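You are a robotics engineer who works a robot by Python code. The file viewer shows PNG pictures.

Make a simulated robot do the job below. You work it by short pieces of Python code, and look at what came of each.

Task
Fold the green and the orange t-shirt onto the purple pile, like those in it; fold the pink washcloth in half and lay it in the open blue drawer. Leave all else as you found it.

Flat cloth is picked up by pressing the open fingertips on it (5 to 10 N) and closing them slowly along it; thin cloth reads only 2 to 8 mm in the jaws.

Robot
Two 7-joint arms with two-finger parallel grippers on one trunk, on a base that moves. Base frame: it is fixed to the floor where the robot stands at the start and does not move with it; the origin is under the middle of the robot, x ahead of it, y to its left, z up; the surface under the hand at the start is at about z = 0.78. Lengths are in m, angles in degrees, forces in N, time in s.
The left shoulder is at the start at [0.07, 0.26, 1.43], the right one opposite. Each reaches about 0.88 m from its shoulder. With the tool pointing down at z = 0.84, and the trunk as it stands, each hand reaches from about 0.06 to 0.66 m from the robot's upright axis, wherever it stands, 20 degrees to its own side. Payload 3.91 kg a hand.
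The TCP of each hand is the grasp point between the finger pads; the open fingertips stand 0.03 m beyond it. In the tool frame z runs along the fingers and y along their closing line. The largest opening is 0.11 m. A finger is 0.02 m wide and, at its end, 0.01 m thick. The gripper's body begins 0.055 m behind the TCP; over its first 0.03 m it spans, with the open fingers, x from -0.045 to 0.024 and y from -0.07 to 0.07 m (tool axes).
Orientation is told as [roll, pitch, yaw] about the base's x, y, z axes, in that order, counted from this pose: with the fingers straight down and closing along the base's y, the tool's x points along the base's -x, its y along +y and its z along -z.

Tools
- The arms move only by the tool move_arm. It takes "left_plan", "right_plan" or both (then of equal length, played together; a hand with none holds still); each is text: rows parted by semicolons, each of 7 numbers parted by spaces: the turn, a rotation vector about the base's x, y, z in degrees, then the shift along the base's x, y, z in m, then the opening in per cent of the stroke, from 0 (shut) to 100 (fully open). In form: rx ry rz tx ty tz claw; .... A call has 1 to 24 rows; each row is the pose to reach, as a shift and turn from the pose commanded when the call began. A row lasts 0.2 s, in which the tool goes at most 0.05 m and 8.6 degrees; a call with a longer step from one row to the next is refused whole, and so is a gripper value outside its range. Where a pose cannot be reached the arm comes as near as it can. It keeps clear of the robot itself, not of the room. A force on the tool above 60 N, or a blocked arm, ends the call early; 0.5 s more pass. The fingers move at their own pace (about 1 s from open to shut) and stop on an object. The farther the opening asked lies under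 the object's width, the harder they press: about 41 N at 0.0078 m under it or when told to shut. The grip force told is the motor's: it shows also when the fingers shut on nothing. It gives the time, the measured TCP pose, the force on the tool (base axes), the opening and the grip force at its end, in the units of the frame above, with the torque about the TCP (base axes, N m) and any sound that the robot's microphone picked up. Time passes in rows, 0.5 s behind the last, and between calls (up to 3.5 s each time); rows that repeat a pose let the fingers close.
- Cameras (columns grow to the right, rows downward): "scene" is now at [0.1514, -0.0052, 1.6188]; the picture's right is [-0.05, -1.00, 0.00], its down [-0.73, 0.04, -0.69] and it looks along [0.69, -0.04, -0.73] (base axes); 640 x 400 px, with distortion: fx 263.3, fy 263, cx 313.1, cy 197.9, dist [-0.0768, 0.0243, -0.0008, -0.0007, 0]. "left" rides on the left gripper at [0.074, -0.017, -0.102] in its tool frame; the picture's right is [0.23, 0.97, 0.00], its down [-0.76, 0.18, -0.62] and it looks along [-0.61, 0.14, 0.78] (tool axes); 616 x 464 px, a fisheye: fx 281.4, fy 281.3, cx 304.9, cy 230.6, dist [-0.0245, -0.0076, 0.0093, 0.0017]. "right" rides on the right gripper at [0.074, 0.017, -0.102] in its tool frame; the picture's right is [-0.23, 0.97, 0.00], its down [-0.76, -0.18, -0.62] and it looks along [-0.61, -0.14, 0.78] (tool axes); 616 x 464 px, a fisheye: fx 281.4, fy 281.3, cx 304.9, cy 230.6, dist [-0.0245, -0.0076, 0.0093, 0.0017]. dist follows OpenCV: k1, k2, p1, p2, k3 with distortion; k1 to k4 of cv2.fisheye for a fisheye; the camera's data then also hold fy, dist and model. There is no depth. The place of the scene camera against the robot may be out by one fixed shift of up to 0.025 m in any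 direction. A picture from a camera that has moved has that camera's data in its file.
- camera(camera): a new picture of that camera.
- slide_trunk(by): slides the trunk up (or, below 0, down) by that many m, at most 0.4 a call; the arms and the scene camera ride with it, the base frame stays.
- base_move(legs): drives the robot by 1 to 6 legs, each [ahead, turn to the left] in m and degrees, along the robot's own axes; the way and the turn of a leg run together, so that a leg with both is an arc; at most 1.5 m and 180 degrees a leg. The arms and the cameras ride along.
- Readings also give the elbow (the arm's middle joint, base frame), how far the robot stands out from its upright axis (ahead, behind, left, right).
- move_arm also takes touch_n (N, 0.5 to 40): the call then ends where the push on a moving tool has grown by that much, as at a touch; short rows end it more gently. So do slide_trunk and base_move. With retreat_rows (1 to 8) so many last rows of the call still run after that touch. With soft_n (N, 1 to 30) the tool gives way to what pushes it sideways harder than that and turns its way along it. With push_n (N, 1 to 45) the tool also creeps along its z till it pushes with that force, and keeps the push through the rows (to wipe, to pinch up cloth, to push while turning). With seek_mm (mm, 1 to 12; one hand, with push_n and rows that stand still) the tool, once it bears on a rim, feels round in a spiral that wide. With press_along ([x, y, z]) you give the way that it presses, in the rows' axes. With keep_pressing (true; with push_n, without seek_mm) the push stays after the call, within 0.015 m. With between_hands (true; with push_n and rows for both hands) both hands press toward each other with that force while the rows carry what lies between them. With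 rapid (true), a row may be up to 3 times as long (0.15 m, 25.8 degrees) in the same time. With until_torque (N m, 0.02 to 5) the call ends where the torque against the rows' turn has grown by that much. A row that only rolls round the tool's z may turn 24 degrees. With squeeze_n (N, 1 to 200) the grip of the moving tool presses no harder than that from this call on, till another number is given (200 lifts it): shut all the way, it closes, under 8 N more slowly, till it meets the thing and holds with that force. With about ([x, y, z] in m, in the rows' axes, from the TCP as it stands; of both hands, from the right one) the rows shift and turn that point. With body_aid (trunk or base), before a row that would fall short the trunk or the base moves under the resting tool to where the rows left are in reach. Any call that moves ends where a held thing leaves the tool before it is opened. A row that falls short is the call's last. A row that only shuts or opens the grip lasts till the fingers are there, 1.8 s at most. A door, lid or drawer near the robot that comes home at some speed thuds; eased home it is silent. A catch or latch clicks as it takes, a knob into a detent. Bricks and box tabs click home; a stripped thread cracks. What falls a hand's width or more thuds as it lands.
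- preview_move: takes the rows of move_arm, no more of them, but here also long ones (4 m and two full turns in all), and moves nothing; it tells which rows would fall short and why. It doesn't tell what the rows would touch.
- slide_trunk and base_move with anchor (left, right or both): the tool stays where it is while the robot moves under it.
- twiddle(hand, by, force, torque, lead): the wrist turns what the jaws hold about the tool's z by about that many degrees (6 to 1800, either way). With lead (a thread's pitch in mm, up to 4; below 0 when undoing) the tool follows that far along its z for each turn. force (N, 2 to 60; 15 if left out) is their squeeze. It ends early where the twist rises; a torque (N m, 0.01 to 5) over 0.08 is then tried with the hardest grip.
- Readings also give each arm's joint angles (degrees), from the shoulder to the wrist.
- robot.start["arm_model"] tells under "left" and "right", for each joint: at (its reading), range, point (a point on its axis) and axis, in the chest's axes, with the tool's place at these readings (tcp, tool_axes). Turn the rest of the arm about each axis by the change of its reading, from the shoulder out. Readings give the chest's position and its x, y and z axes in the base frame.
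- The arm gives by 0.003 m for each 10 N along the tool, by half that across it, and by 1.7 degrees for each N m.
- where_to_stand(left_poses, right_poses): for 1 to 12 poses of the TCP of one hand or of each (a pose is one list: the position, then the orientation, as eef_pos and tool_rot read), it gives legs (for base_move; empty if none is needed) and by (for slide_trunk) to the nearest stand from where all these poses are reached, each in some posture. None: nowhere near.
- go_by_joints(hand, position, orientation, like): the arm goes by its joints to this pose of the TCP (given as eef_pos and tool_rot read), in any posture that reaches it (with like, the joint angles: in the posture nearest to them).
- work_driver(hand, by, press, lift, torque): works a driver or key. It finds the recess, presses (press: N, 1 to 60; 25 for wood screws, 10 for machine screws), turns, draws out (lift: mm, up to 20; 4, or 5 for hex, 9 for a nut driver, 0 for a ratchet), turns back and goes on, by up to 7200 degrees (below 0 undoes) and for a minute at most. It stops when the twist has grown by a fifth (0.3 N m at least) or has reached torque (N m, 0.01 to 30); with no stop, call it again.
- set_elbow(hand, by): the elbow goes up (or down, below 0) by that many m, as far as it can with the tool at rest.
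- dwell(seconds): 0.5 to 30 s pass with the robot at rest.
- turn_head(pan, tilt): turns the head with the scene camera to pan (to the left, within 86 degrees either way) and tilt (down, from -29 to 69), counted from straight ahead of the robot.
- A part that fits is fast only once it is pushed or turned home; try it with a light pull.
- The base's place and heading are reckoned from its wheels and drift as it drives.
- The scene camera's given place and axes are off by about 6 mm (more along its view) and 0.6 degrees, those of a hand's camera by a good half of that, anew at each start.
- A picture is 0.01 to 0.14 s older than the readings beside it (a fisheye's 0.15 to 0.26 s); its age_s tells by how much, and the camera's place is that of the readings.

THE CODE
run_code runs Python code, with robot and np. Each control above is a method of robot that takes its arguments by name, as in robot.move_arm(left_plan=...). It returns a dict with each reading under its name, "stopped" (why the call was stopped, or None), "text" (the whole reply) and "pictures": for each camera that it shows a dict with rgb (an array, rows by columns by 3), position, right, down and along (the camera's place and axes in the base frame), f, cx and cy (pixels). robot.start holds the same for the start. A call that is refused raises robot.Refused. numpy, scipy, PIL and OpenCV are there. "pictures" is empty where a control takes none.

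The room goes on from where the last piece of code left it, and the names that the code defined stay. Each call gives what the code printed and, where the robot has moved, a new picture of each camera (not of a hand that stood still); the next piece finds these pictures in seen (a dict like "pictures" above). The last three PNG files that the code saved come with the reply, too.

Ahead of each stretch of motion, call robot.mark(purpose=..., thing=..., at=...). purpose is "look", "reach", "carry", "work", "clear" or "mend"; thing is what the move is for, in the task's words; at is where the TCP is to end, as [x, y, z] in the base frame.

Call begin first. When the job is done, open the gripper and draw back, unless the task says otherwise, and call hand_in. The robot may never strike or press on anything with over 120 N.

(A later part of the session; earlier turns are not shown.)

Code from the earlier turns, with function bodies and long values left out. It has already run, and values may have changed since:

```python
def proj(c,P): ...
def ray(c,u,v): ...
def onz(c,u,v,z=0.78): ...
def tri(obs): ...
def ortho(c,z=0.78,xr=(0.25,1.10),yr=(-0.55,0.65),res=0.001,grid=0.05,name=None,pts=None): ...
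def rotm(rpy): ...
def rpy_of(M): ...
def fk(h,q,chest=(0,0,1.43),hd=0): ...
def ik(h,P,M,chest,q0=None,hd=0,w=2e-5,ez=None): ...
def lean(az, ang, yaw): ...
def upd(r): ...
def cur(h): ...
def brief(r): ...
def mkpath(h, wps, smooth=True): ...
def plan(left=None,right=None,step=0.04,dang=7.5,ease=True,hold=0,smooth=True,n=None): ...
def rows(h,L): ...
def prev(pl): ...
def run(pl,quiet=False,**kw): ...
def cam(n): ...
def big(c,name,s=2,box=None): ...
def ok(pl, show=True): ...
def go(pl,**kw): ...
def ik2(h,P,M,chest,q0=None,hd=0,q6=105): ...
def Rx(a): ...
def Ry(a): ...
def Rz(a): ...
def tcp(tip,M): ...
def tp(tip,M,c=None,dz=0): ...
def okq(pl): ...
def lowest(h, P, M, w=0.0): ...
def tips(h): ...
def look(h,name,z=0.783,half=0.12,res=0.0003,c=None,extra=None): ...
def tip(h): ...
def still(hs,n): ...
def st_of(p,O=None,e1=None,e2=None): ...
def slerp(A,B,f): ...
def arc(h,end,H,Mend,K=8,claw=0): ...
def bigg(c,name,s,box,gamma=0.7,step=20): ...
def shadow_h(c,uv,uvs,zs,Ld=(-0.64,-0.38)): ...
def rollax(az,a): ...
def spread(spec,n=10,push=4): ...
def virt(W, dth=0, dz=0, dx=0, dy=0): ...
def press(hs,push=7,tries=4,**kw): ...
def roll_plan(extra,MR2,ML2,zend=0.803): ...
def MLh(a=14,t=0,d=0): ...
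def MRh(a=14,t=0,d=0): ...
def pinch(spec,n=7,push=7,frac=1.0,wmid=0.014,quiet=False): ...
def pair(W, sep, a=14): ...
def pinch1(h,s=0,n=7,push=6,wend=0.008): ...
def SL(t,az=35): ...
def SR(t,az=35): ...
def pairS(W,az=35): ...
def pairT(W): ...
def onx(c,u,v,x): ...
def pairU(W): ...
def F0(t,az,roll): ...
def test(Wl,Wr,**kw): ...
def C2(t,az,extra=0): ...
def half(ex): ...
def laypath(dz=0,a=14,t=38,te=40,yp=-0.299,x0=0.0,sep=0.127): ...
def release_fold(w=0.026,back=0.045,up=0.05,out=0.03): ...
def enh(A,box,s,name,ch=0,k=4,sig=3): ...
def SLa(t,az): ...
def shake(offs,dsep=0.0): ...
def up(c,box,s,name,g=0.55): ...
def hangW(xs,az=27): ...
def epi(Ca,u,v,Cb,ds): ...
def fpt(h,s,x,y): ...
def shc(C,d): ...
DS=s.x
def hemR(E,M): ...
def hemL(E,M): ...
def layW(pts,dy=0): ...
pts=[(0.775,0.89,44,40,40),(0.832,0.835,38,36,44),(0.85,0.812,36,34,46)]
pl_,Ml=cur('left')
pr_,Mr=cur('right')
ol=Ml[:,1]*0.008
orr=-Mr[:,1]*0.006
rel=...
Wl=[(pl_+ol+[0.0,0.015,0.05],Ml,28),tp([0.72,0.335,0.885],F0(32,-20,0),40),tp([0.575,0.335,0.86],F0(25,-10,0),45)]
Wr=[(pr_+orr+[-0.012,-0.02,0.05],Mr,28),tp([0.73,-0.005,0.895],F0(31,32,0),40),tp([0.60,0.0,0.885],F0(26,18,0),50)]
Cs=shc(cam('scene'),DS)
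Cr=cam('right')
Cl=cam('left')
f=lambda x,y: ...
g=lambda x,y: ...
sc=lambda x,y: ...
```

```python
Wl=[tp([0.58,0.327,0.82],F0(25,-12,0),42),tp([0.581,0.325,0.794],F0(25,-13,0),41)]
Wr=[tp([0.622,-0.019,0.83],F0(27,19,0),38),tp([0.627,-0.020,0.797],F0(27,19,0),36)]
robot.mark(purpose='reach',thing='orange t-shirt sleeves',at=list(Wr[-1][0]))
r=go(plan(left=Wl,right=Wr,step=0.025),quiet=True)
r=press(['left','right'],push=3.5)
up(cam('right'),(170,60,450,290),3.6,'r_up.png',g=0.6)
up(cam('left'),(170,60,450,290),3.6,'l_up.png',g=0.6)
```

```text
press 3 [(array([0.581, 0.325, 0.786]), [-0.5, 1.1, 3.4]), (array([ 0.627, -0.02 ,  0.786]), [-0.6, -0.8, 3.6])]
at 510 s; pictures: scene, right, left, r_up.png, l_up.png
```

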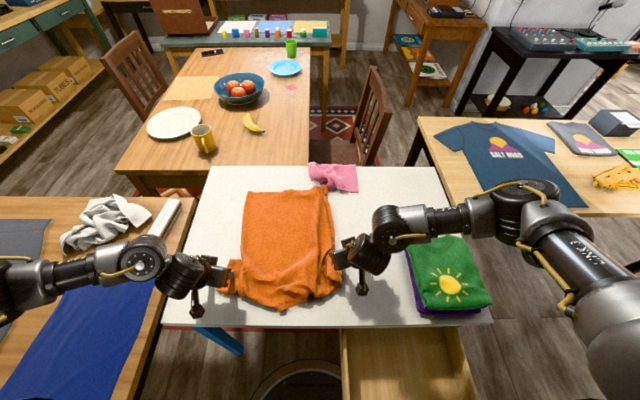

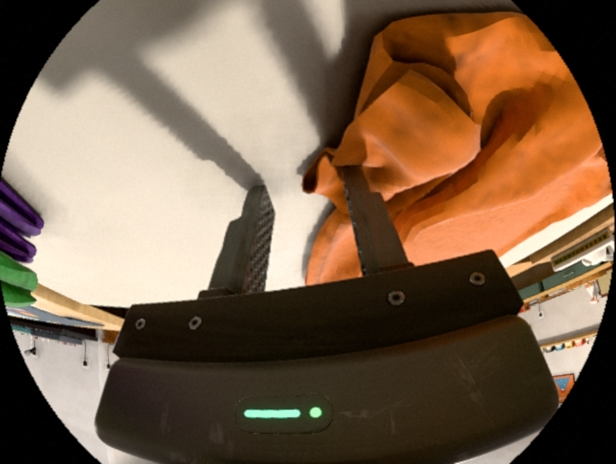

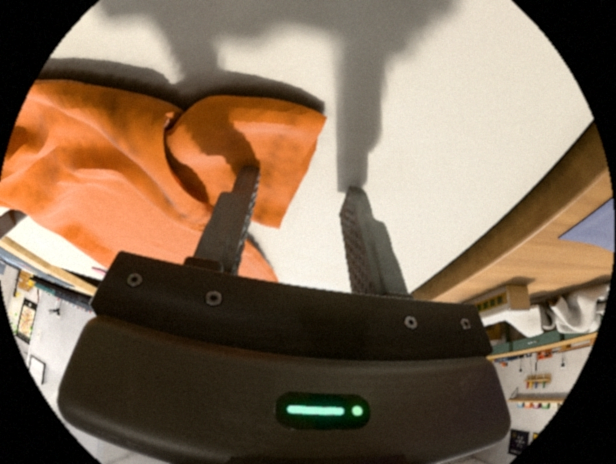

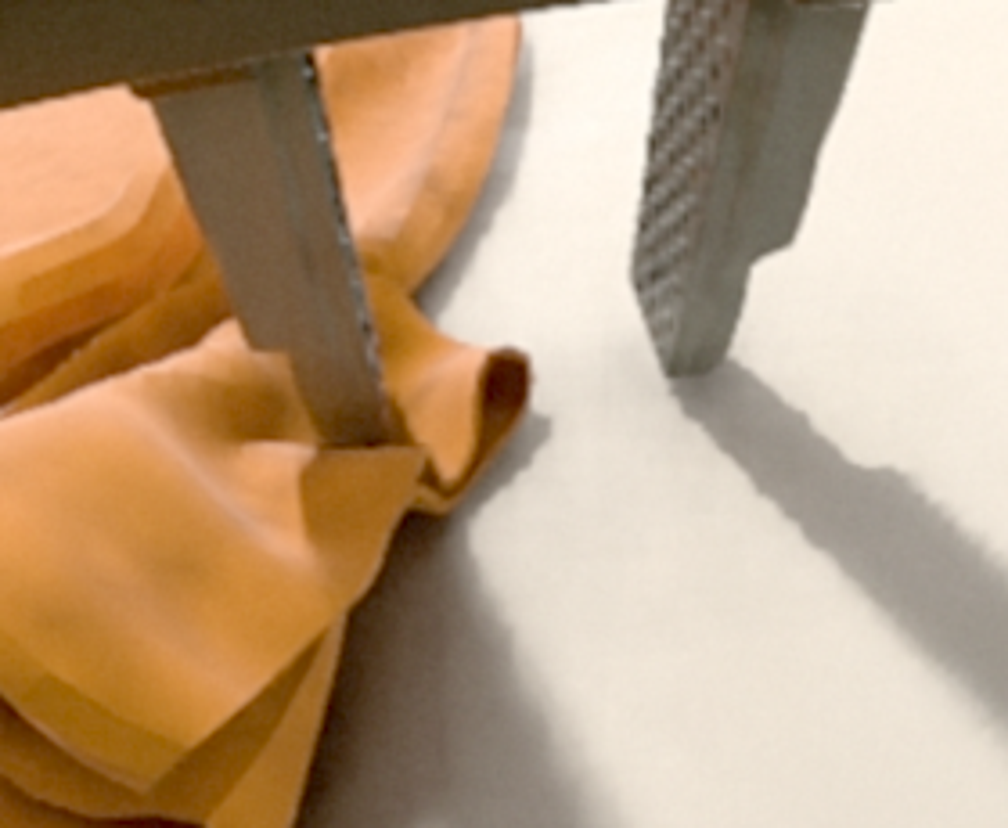

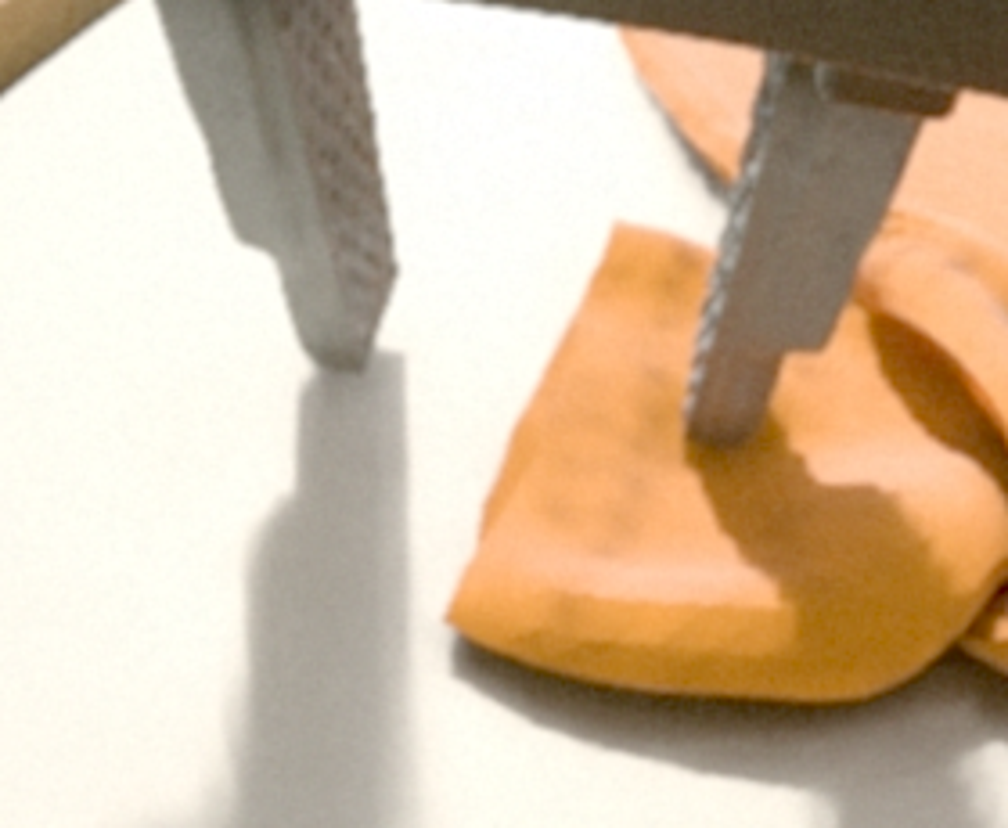

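```python
robot.mark(purpose='work',thing='orange t-shirt sleeves (spread flat)',at=[0.59,-0.06,0.83])
r=pinch({'left':-1,'right':1},push=4,n=6)
print(tip('left'),tip('right'))
Wl=[tp([0.575,0.318,0.805],F0(26,-13,0),0),tp([0.56,0.36,0.812],F0(27,-13,0),0)]
Wr=[tp([0.616,-0.012,0.81],F0(28,19,0),0),tp([0.597,-0.055,0.815],F0(28,19,0),0)]
r=go(plan(left=Wl,right=Wr,step=0.012))
Cs=shc(cam('scene'),DS);Cr=cam('right');Cl=cam('left')
ortho(Cs,z=0.785,xr=(0.40,0.95),yr=(-0.14,0.46),res=0.0005,name='o.png')
up(Cr,(160,0,616,300),2.4,'r_up.png',g=0.6)
up(Cl,(0,0,440,300),2.4,'l_up.png',g=0.6)
```

```text
t 512.5 stopped: None
  left [0.5642, 0.3081, 0.8136] [-0.2, -24.9, -12.7] F [-0.4, 1.3, 4.7] w 0.0026 gf 41.1 q [40.4, 46.3, -79.6, 116.0, -48.8, -57.5, 118.5] el [0.417, 0.588, 1.092]
  right [0.6083, -0.0086, 0.8133] [0.2, -26.8, 18.9] F [0.2, -0.4, 3.4] w 0.0018 gf 41.1 q [64.3, 19.1, -107.8, 101.0, -47.0, -50.1, 135.4] el [0.526, -0.285, 1.136]
  > left joints allow a turn about the tool's z of: [310.0, -60.0]
  > right joints allow a turn about the tool's z of: [210.0, -330.0]
  chest [0.1409, 0.0845, 1.3039] base [0.139, 0.0843, -1.8]
[0.576 0.305 0.786] [ 0.621 -0.004  0.787]
t 514.6 stopped: None
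  left [0.5472, 0.3627, 0.8372] [0.2, -26.8, -13.5] F [-0.2, 0.2, -0.4] w 0.0026 gf 40.8 q [36.9, 57.5, -77.8, 122.8, -39.5, -55.3, 108.8] el [0.374, 0.64, 1.126]
  right [0.5838, -0.0593, 0.8399] [-0.2, -28.0, 19.2] F [0.0, 0.4, -0.2] w 0.0018 gf 41.1 q [65.8, 28.0, -108.3, 112.8, -48.1, -54.2, 136.3] el [0.51, -0.34, 1.153]
  > left joints allow a turn about the tool's z of: [290.0, -60.0]
  > right joints allow a turn about the tool's z of: [240.0, -330.0]
  chest [0.142, 0.0846, 1.3047] base [0.139, 0.0843, -1.8]
at 515 s; pictures: scene, right, left, o.png, r_up.png, l_up.png
```

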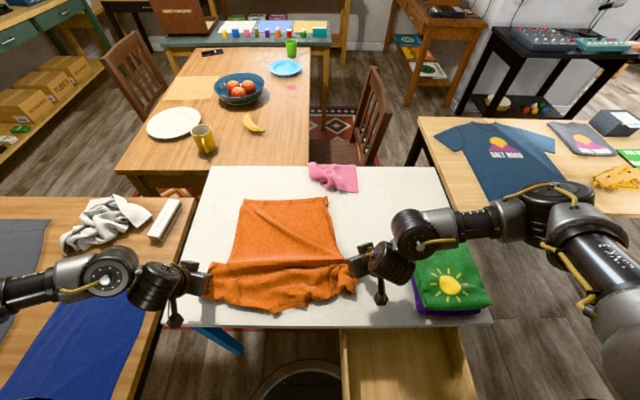

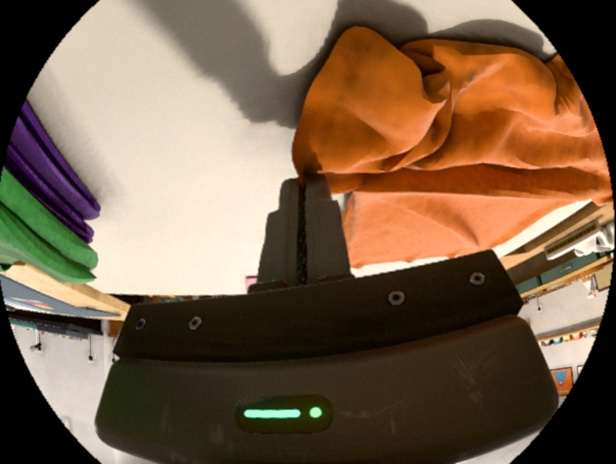

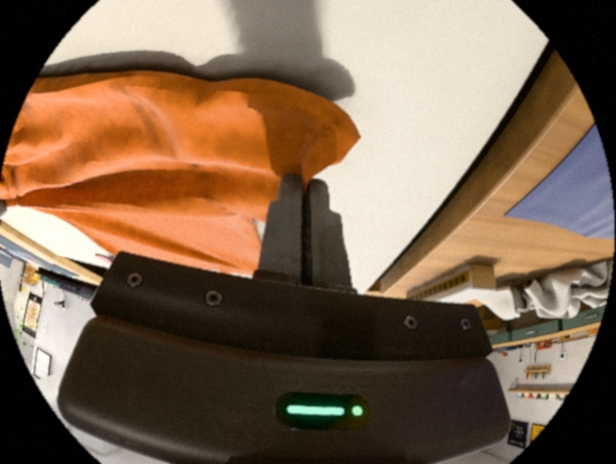

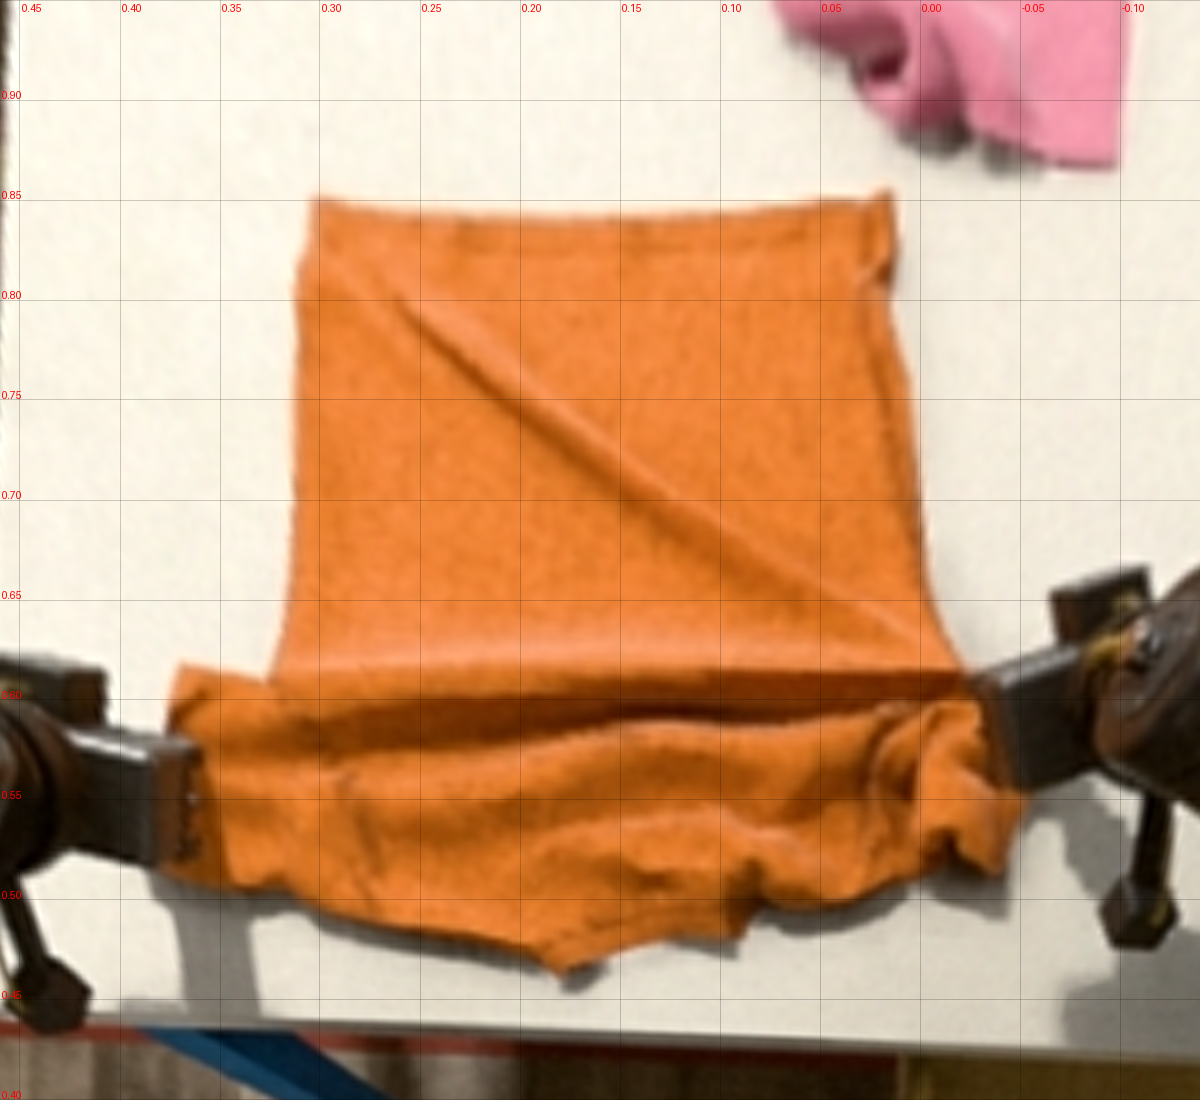

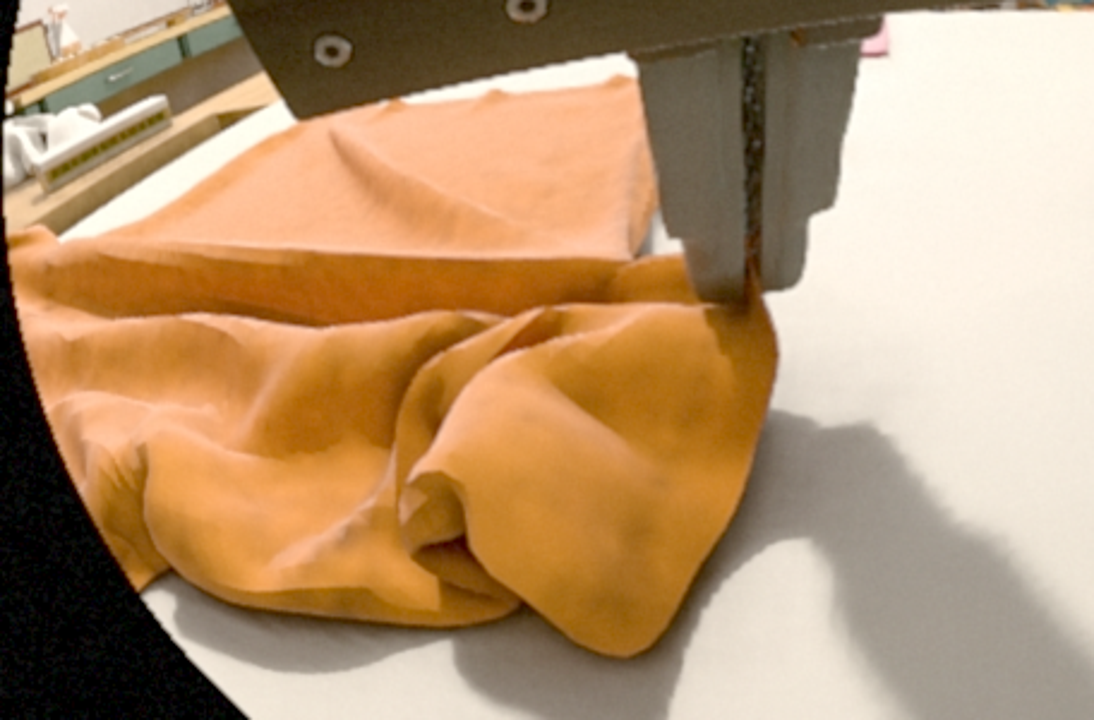

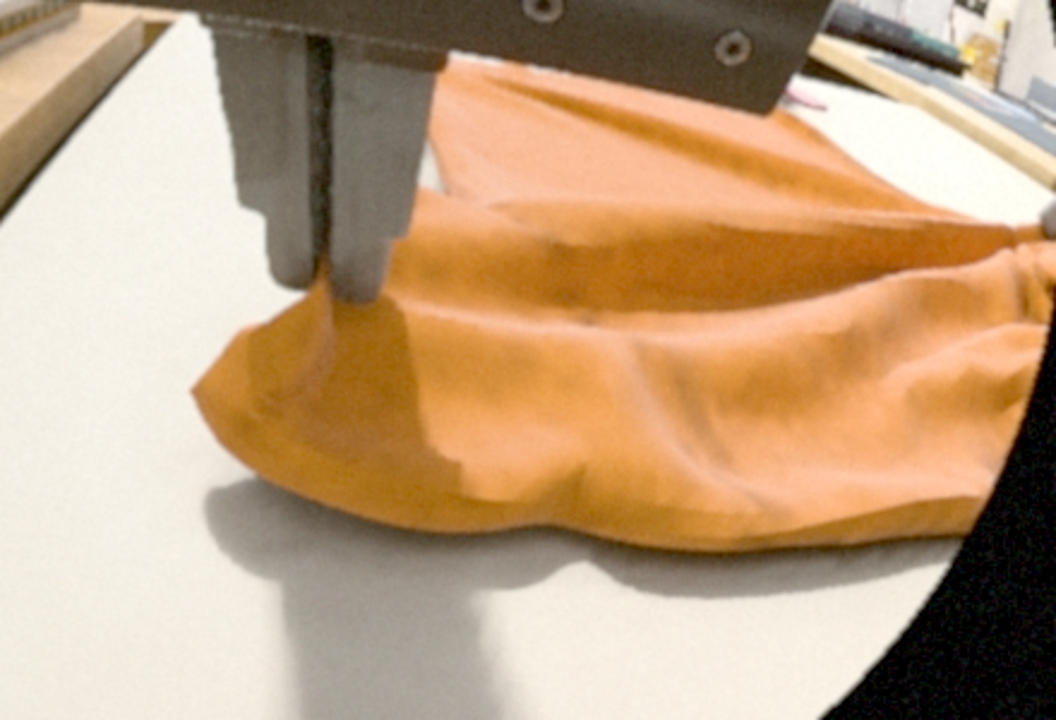

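```python
M=F0(28,20,0)
Wr=[tp([0.60,-0.059,0.794],M,0),tp([0.602,-0.064,0.792],M,16),tp([0.604,-0.070,0.793],M,26),tp([0.60,-0.076,0.82],M,34),tp([0.535,-0.062,0.845],F0(32,26,0),42)]
Wl=[tp([0.56,0.362,0.797],F0(27,-13,0),0)]*5
pl=plan(left=Wl,right=Wr,step=0.018); ok(pl)
a=plan(left=Wl[:1],right=Wr[:1],step=0.015)
b={'right':a['right']+[Wr[1],Wr[2],Wr[2]]+[(Wr[2][0]*(1-f)+Wr[3][0]*f,M,30) for f in (0.5,1)]+[(Wr[3][0]*(1-f)+Wr[4][0]*f,slerp(M,Wr[4][1],f),40) for f in (0.4,0.8,1)]}
b['left']=a['left']+[a['left'][-1]]*(len(b['right'])-len(a['left']))
robot.mark(purpose='reach',thing='orange t-shirt right sleeve corner',at=list(Wr[-1][0]))
r=go(b)
Cs=shc(cam('scene'),DS);Cr=cam('right');Cl=cam('left')
ortho(Cs,z=0.785,xr=(0.40,0.90),yr=(-0.14,0.46),res=0.0005,name='o.png')
up(Cr,(160,0,616,300),2.4,'r_up.png',g=0.6)
ortho(Cr,z=0.79,xr=(0.44,0.66),yr=(-0.12,0.10),res=0.00025,grid=0.02,name='ro.png')
```

```text
preview(9 rows): every row is in reach
t 517.1 stopped: None
  left [0.5462, 0.3656, 0.8237] [-0.2, -27.3, -12.8] F [-0.1, 0.2, -0.1] w 0.0026 gf 40.9 q [34.0, 57.9, -77.8, 120.8, -32.1, -54.6, 102.3] el [0.363, 0.642, 1.12]
  right [0.5213, -0.0694, 0.871] [0.1, -32.0, 26.0] F [-0.3, -0.3, -0.2] w 0.0439 gf 0.0 q [64.9, 34.2, -111.7, 128.0, -41.8, -64.0, 128.6] el [0.489, -0.377, 1.155]
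  > left joints allow a turn about the tool's z of: [280.0, -70.0]
  > right joints allow a turn about the tool's z of: [40.0, -310.0]
  chest [0.1417, 0.0842, 1.3044] base [0.139, 0.0843, -1.8]
at 517 s; pictures: scene, right, left, o.png, r_up.png, ro.png
```

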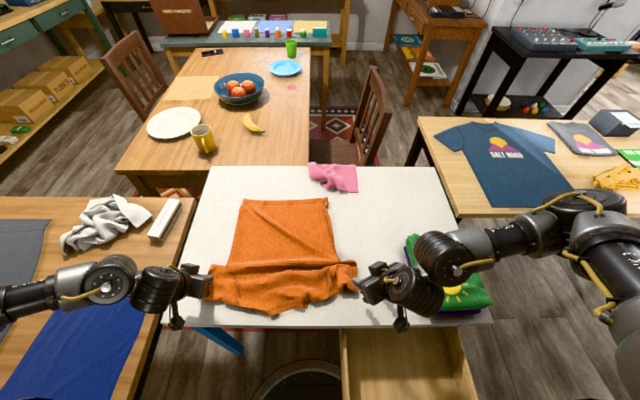

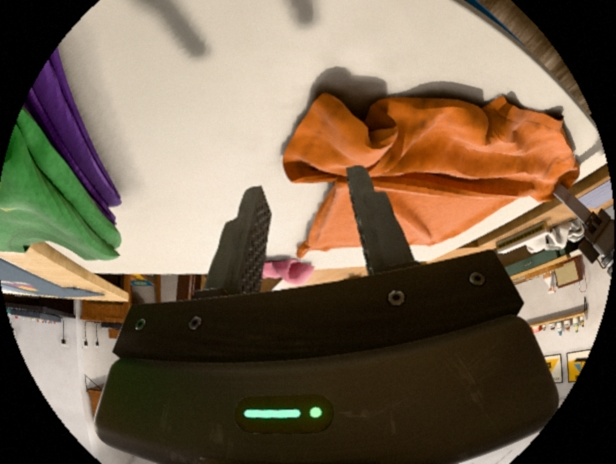

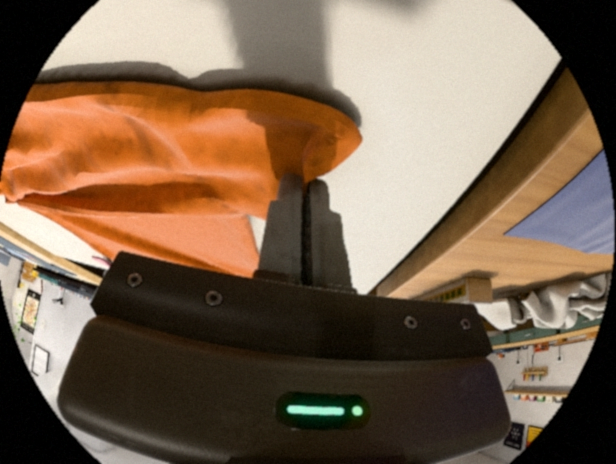

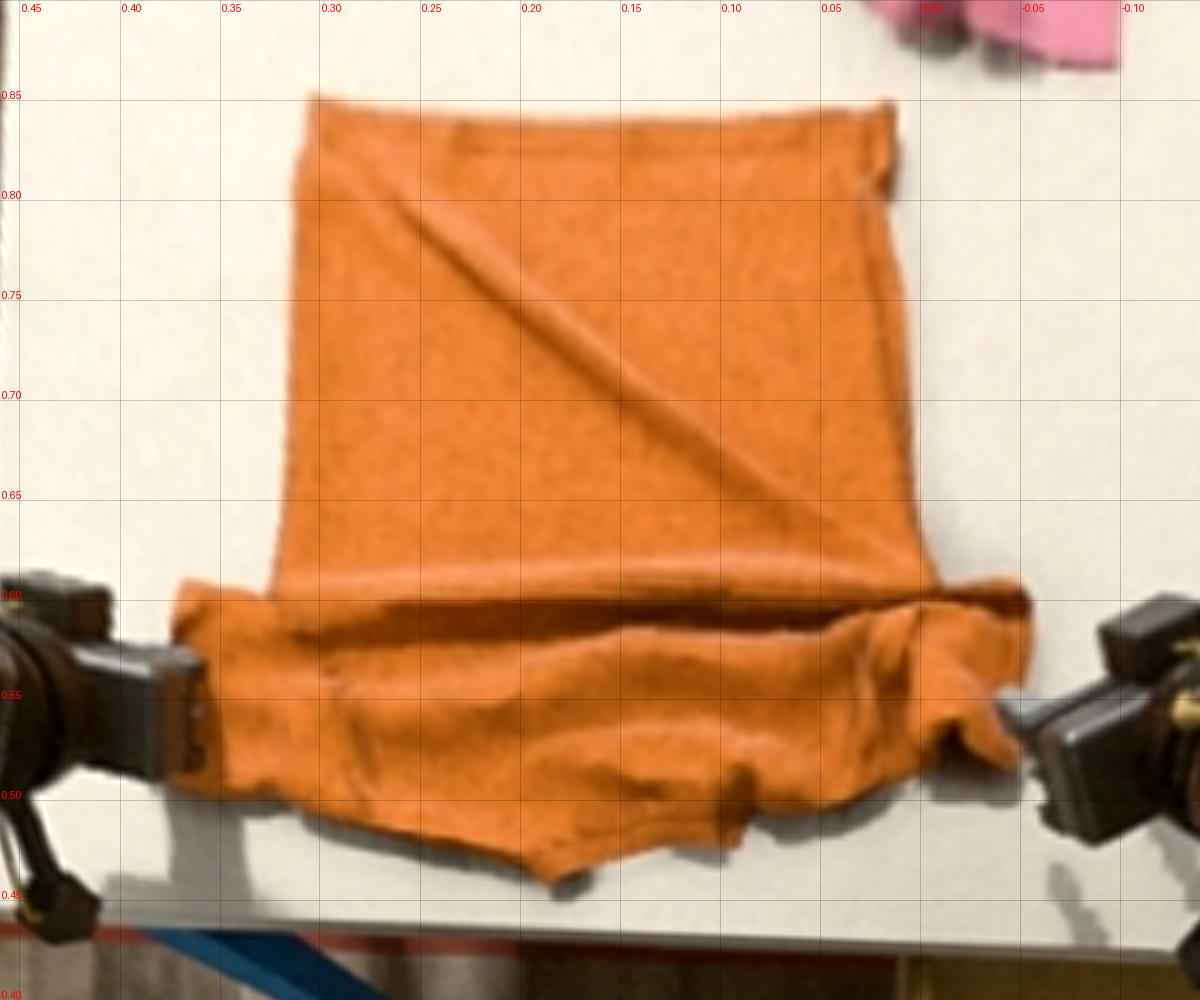

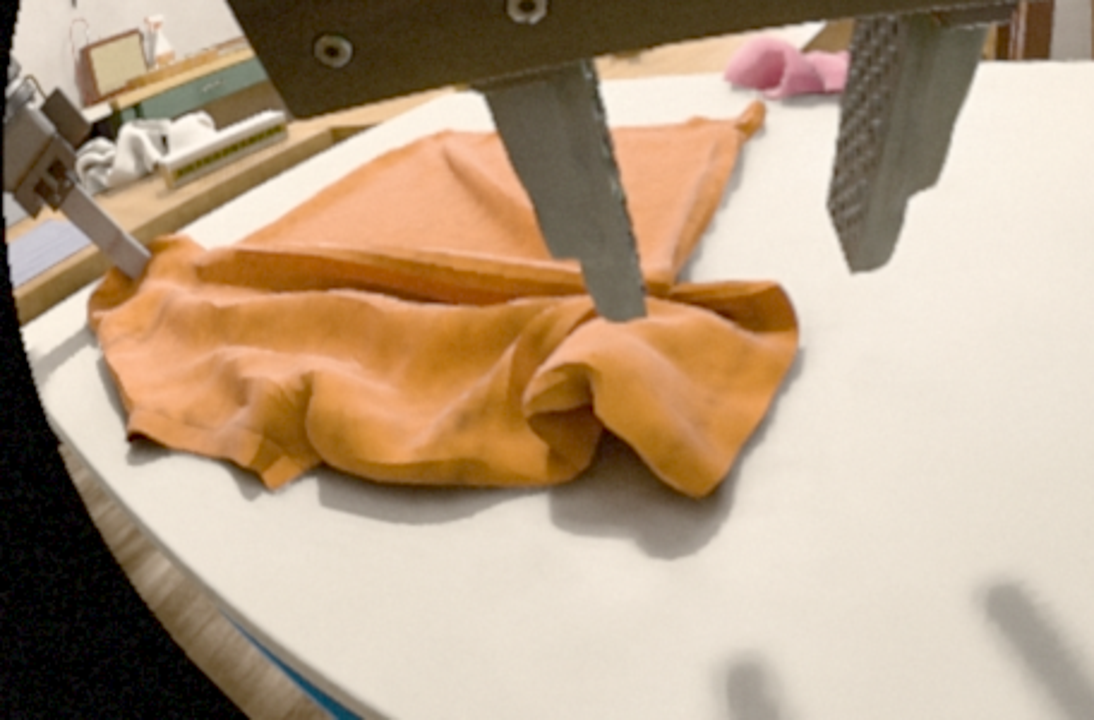

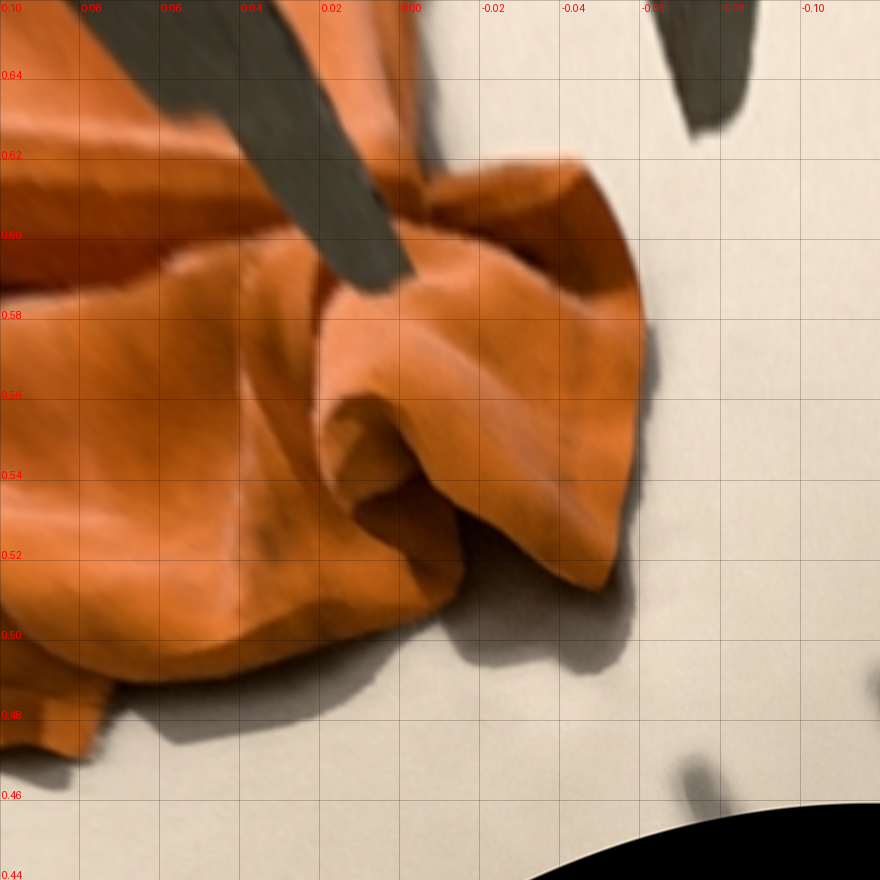

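```python
M=F0(31,22,0)
Wr=[tp([0.537,-0.055,0.815],M,38),tp([0.537,-0.053,0.789],M,37)]
robot.mark(purpose='reach',thing='orange t-shirt right sleeve corner',at=list(Wr[-1][0]))
r=go(plan(right=Wr,step=0.02),quiet=True)
r=press(['right'],push=3.5)
up(cam('right'),(170,60,450,290),3.6,'r_up.png',g=0.6)
```

```text
press 1 [(array([ 0.537, -0.053,  0.787]), [-0.1, -1.0, 4.8])]
at 519 s; pictures: scene, right, r_up.png
```

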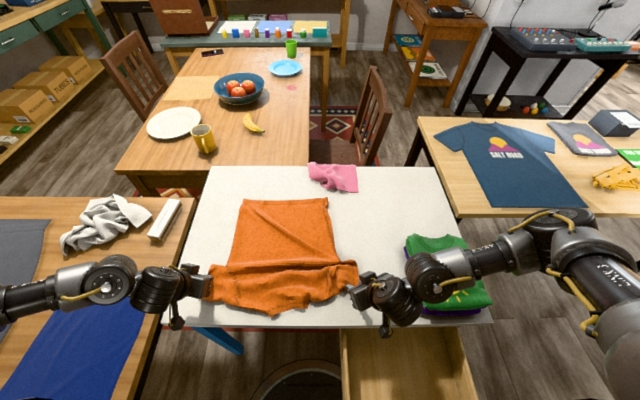

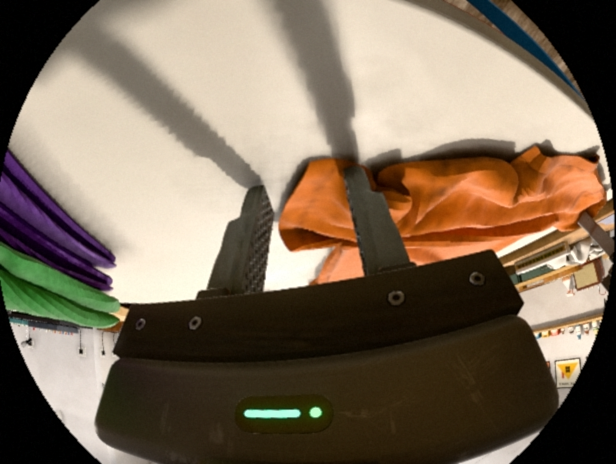

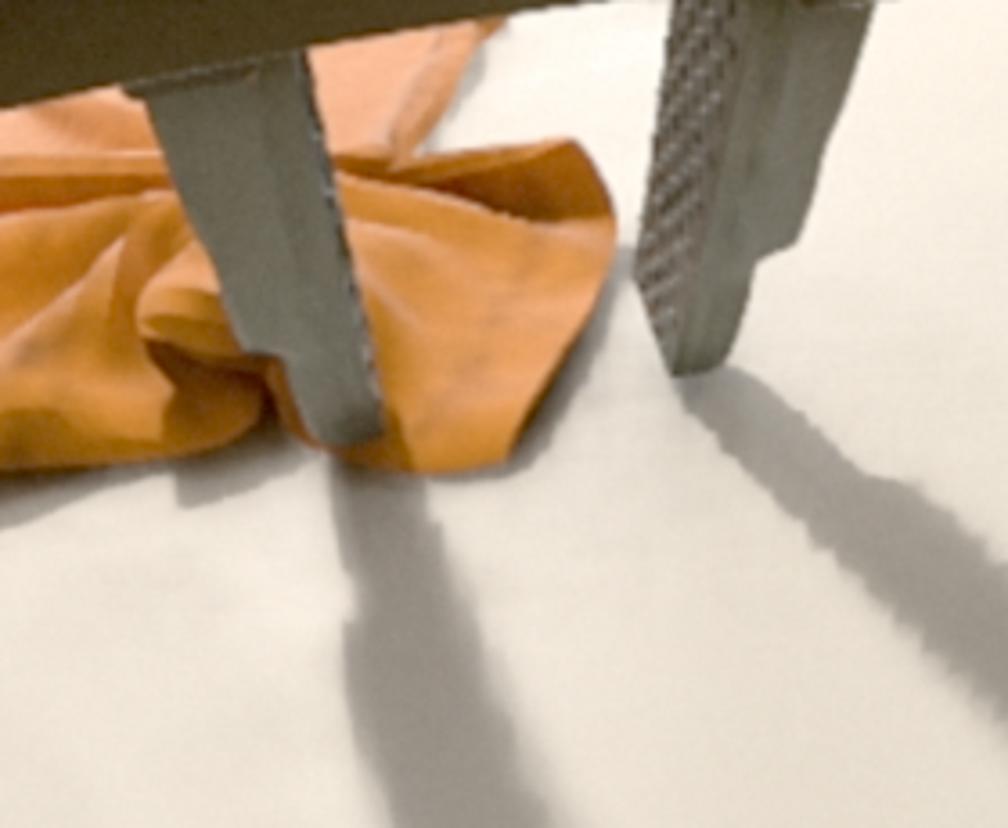

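```python
robot.mark(purpose='work',thing='orange t-shirt sleeves (spread flat)',at=[0.475,-0.085,0.825])
r=pinch({'right':1},push=4,n=6,quiet=True); print(tip('right'),r['right_grip_width'])
Wl=[tp([0.55,0.365,0.80],F0(28,-14,0),0),tp([0.533,0.372,0.798],F0(29,-15,0),0)]
Wr=[tp([0.515,-0.052,0.803],F0(32,23,0),0),tp([0.49,-0.078,0.80],F0(34,24,0),0)]
r=go(plan(left=Wl,right=Wr,step=0.008),touch_n=3)
Cs=shc(cam('scene'),DS);Cr=cam('right');Cl=cam('left')
ortho(Cs,z=0.785,xr=(0.38,0.90),yr=(-0.14,0.46),res=0.0005,name='o.png')
up(Cr,(200,80,616,300),2.6,'r_up.png',g=0.6)
up(Cl,(0,30,440,300),2.4,'l_up.png',g=0.6)
```

```text
[ 0.53  -0.037  0.787] 0.0021
t 524.7 stopped: None
  left [0.5191, 0.375, 0.8241] [0.1, -28.7, -14.9] F [-0.4, 0.0, -0.1] w 0.0026 gf 40.6 q [28.2, 61.9, -78.6, 124.2, -18.7, -55.2, 89.9] el [0.334, 0.658, 1.126]
  right [0.4754, -0.0841, 0.8231] [-0.5, -33.8, 24.2] F [-0.2, 0.3, -0.2] w 0.0021 gf 40.4 q [52.2, 38.1, -128.4, 126.0, 31.6, -68.4, 65.8] el [0.43, -0.4, 1.097]
  > left joints allow a turn about the tool's z of: [260.0, -80.0]
  > right joints allow a turn about the tool's z of: [120.0, -250.0]
  chest [0.142, 0.0845, 1.3041] base [0.139, 0.0843, -1.8]
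at 525 s; pictures: scene, right, left, o.png, r_up.png, l_up.png
```

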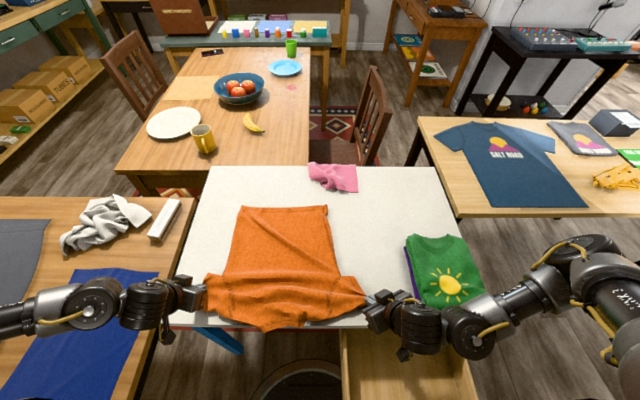

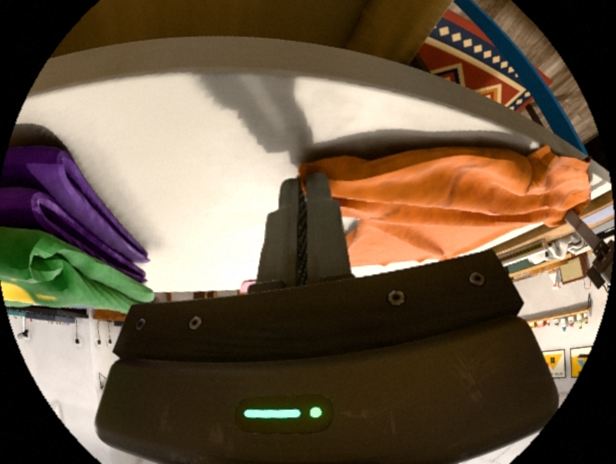

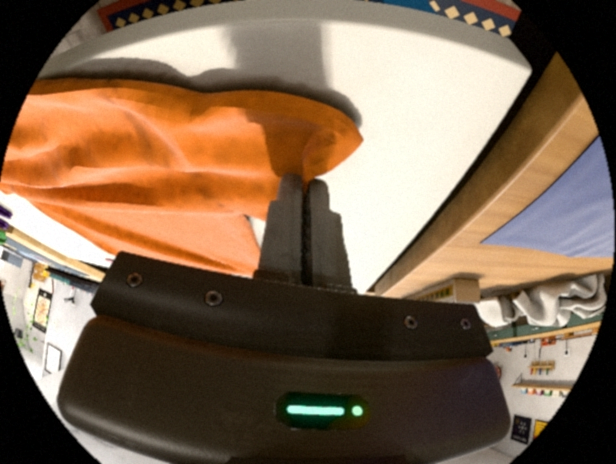

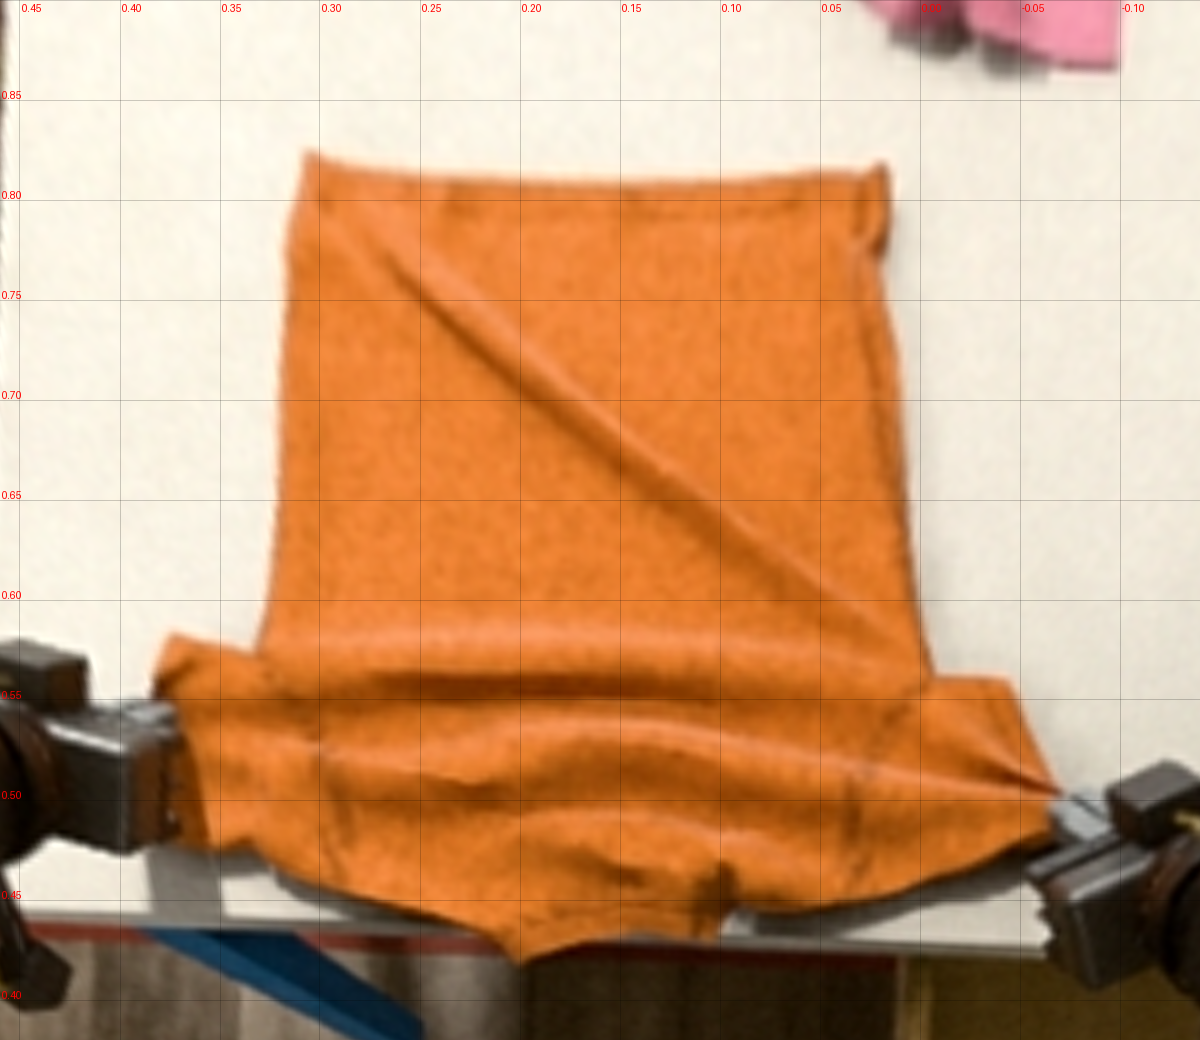

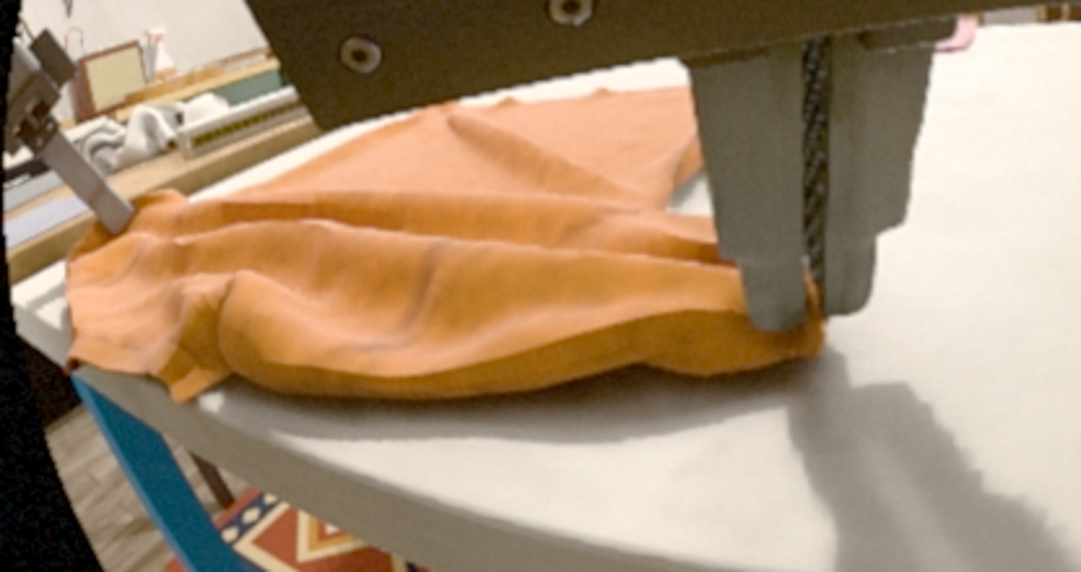

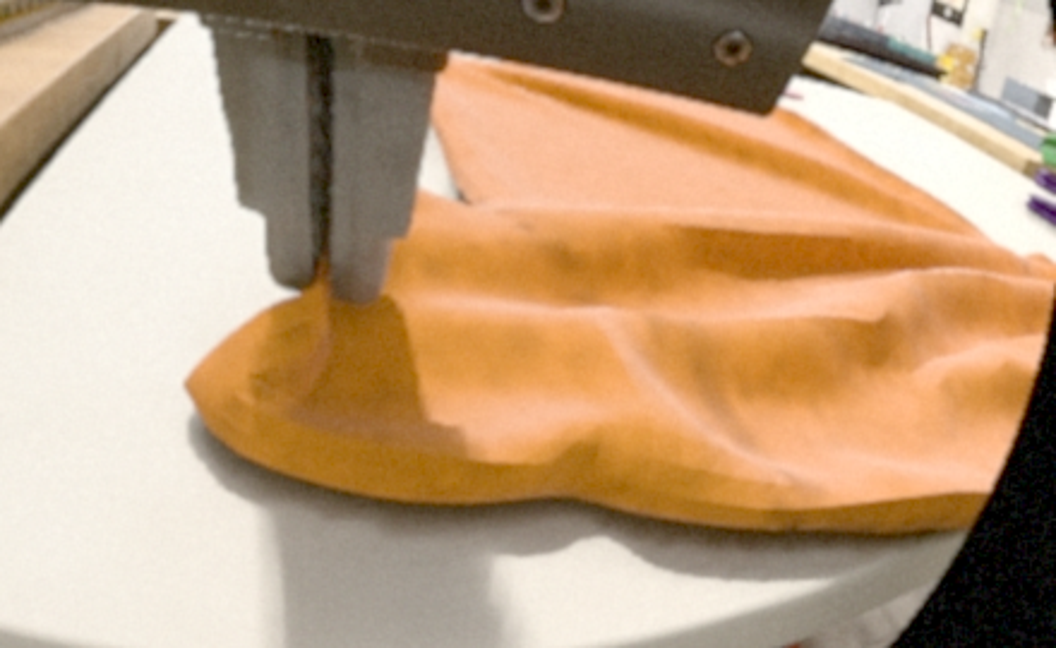

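```python
for tl,al in ((33,-15),(36,-25),(40,-15),(40,-32)):
    Wl=[tp([0.533,0.385,0.84],F0(29,-15,0),40),tp([0.50,0.27,0.85],F0((29+tl)/2,(al-15)/2,0),80),tp([0.484,0.152,0.83],F0(tl,al,0),98),tp([0.484,0.152,0.795],F0(tl,al,0),98)]
    print(tl,al,end=' '); test(Wl,None)
for tr,ar in ((33,10),(33,20)):
    Wr=[tp([0.495,-0.09,0.84],F0(34,24,0),40),tp([0.63,0.03,0.87],F0(33,22,0),80),tp([0.76,0.15,0.83],F0(tr,ar,0),98),tp([0.76,0.15,0.795],F0(tr,ar,0),98),tp([0.81,0.145,0.787],F0(tr,ar,0),98)]
    print(tr,ar,end=' '); test(None,Wr)
```

```text
33 -15 preview(10 rows): left hand would fall short: row 6 (row 6: joint 3, 7 at its end (1 is at the shoulder); short by 0.043 m and 1.0 degrees; another posture of the arm reaches the last pose; with body_aid the robot looks for a place from which the rows are in reach)
36 -25 preview(10 rows): every row is in reach
40 -15 preview(10 rows): every row is in reach
40 -32 preview(10 rows): every row is in reach
33 10 preview(14 rows): every row is in reach
33 20 preview(14 rows): every row is in reach
at 525 s; pictures: scene
```

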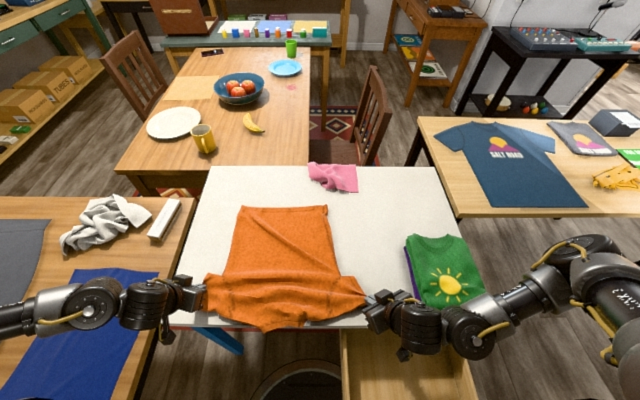

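```python
pl_,Ml=cur('left'); pr_,Mr=cur('right')
ol=Ml[:,1]*0.011; orr=-Mr[:,1]*0.011; dz=np.array([0,0,-0.006])
rel={'left':[(pl_+dz+ol*0.4,Ml,10),(pl_+dz+ol,Ml,24),(pl_+dz+ol*1.2,Ml,24),(pl_+ol*1.4+[0,0,0.012],Ml,26)],
     'right':[(pr_+dz+orr*0.4,Mr,10),(pr_+dz+orr,Mr,24),(pr_+dz+orr*1.2,Mr,24),(pr_+orr*1.4+[0,0,0.012],Mr,26)]}
robot.mark(purpose='clear',thing='orange t-shirt sleeves',at=list(rel['right'][-1][0]))
r=go(rel,quiet=True)
Wl=[tp([0.533,0.38,0.845],F0(31,-16,0),45),tp([0.505,0.27,0.85],F0(37,-19,0),80),tp([0.486,0.158,0.84],F0(40,-16,0),98)]
Wr=[tp([0.50,-0.085,0.845],F0(34,24,0),45),tp([0.63,0.03,0.86],F0(33,20,0),80),tp([0.765,0.15,0.83],F0(33,10,0),98)]
robot.mark(purpose='reach',thing='orange t-shirt (smooth it flat)',at=list(Wr[-1][0]))
r=go(plan(left=Wl,right=Wr,step=0.04))
Cs=shc(cam('scene'),DS);Cr=cam('right');Cl=cam('left')
ortho(Cs,z=0.785,xr=(0.38,0.90),yr=(-0.14,0.46),res=0.0005,name='o.png')
ortho(Cl,z=0.787,xr=(0.39,0.69),yr=(-0.02,0.34),res=0.0004,grid=0.02,name='lo.png',pts=tips('left'))
up(Cl,(0,30,616,300),2,'l_up.png',g=0.6)
```

```text
t 529.7 stopped: None
  left [0.4677, 0.1623, 0.8628] [-0.1, -39.9, -16.0] F [-0.4, 0.1, -0.3] w 0.1053 gf 0.1 q [-24.2, -6.9, -39.3, 129.3, 59.1, -56.0, -51.6] el [0.088, 0.282, 0.954]
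  right [0.7483, 0.1468, 0.8553] [0.0, -33.4, 10.2] F [-0.4, 0.0, 0.0] w 0.1061 gf 0.0 q [72.8, -11.1, -112.1, 59.3, -46.5, -33.5, 143.7] el [0.552, -0.089, 1.186]
  > left joints allow a turn about the tool's z of: [120.0, 0.0]
  > right joints allow a turn about the tool's z of: [140.0, -340.0]
  chest [0.1418, 0.0842, 1.3047] base [0.139, 0.0843, -1.8]
at 530 s; pictures: scene, right, left, o.png, lo.png, l_up.png
```

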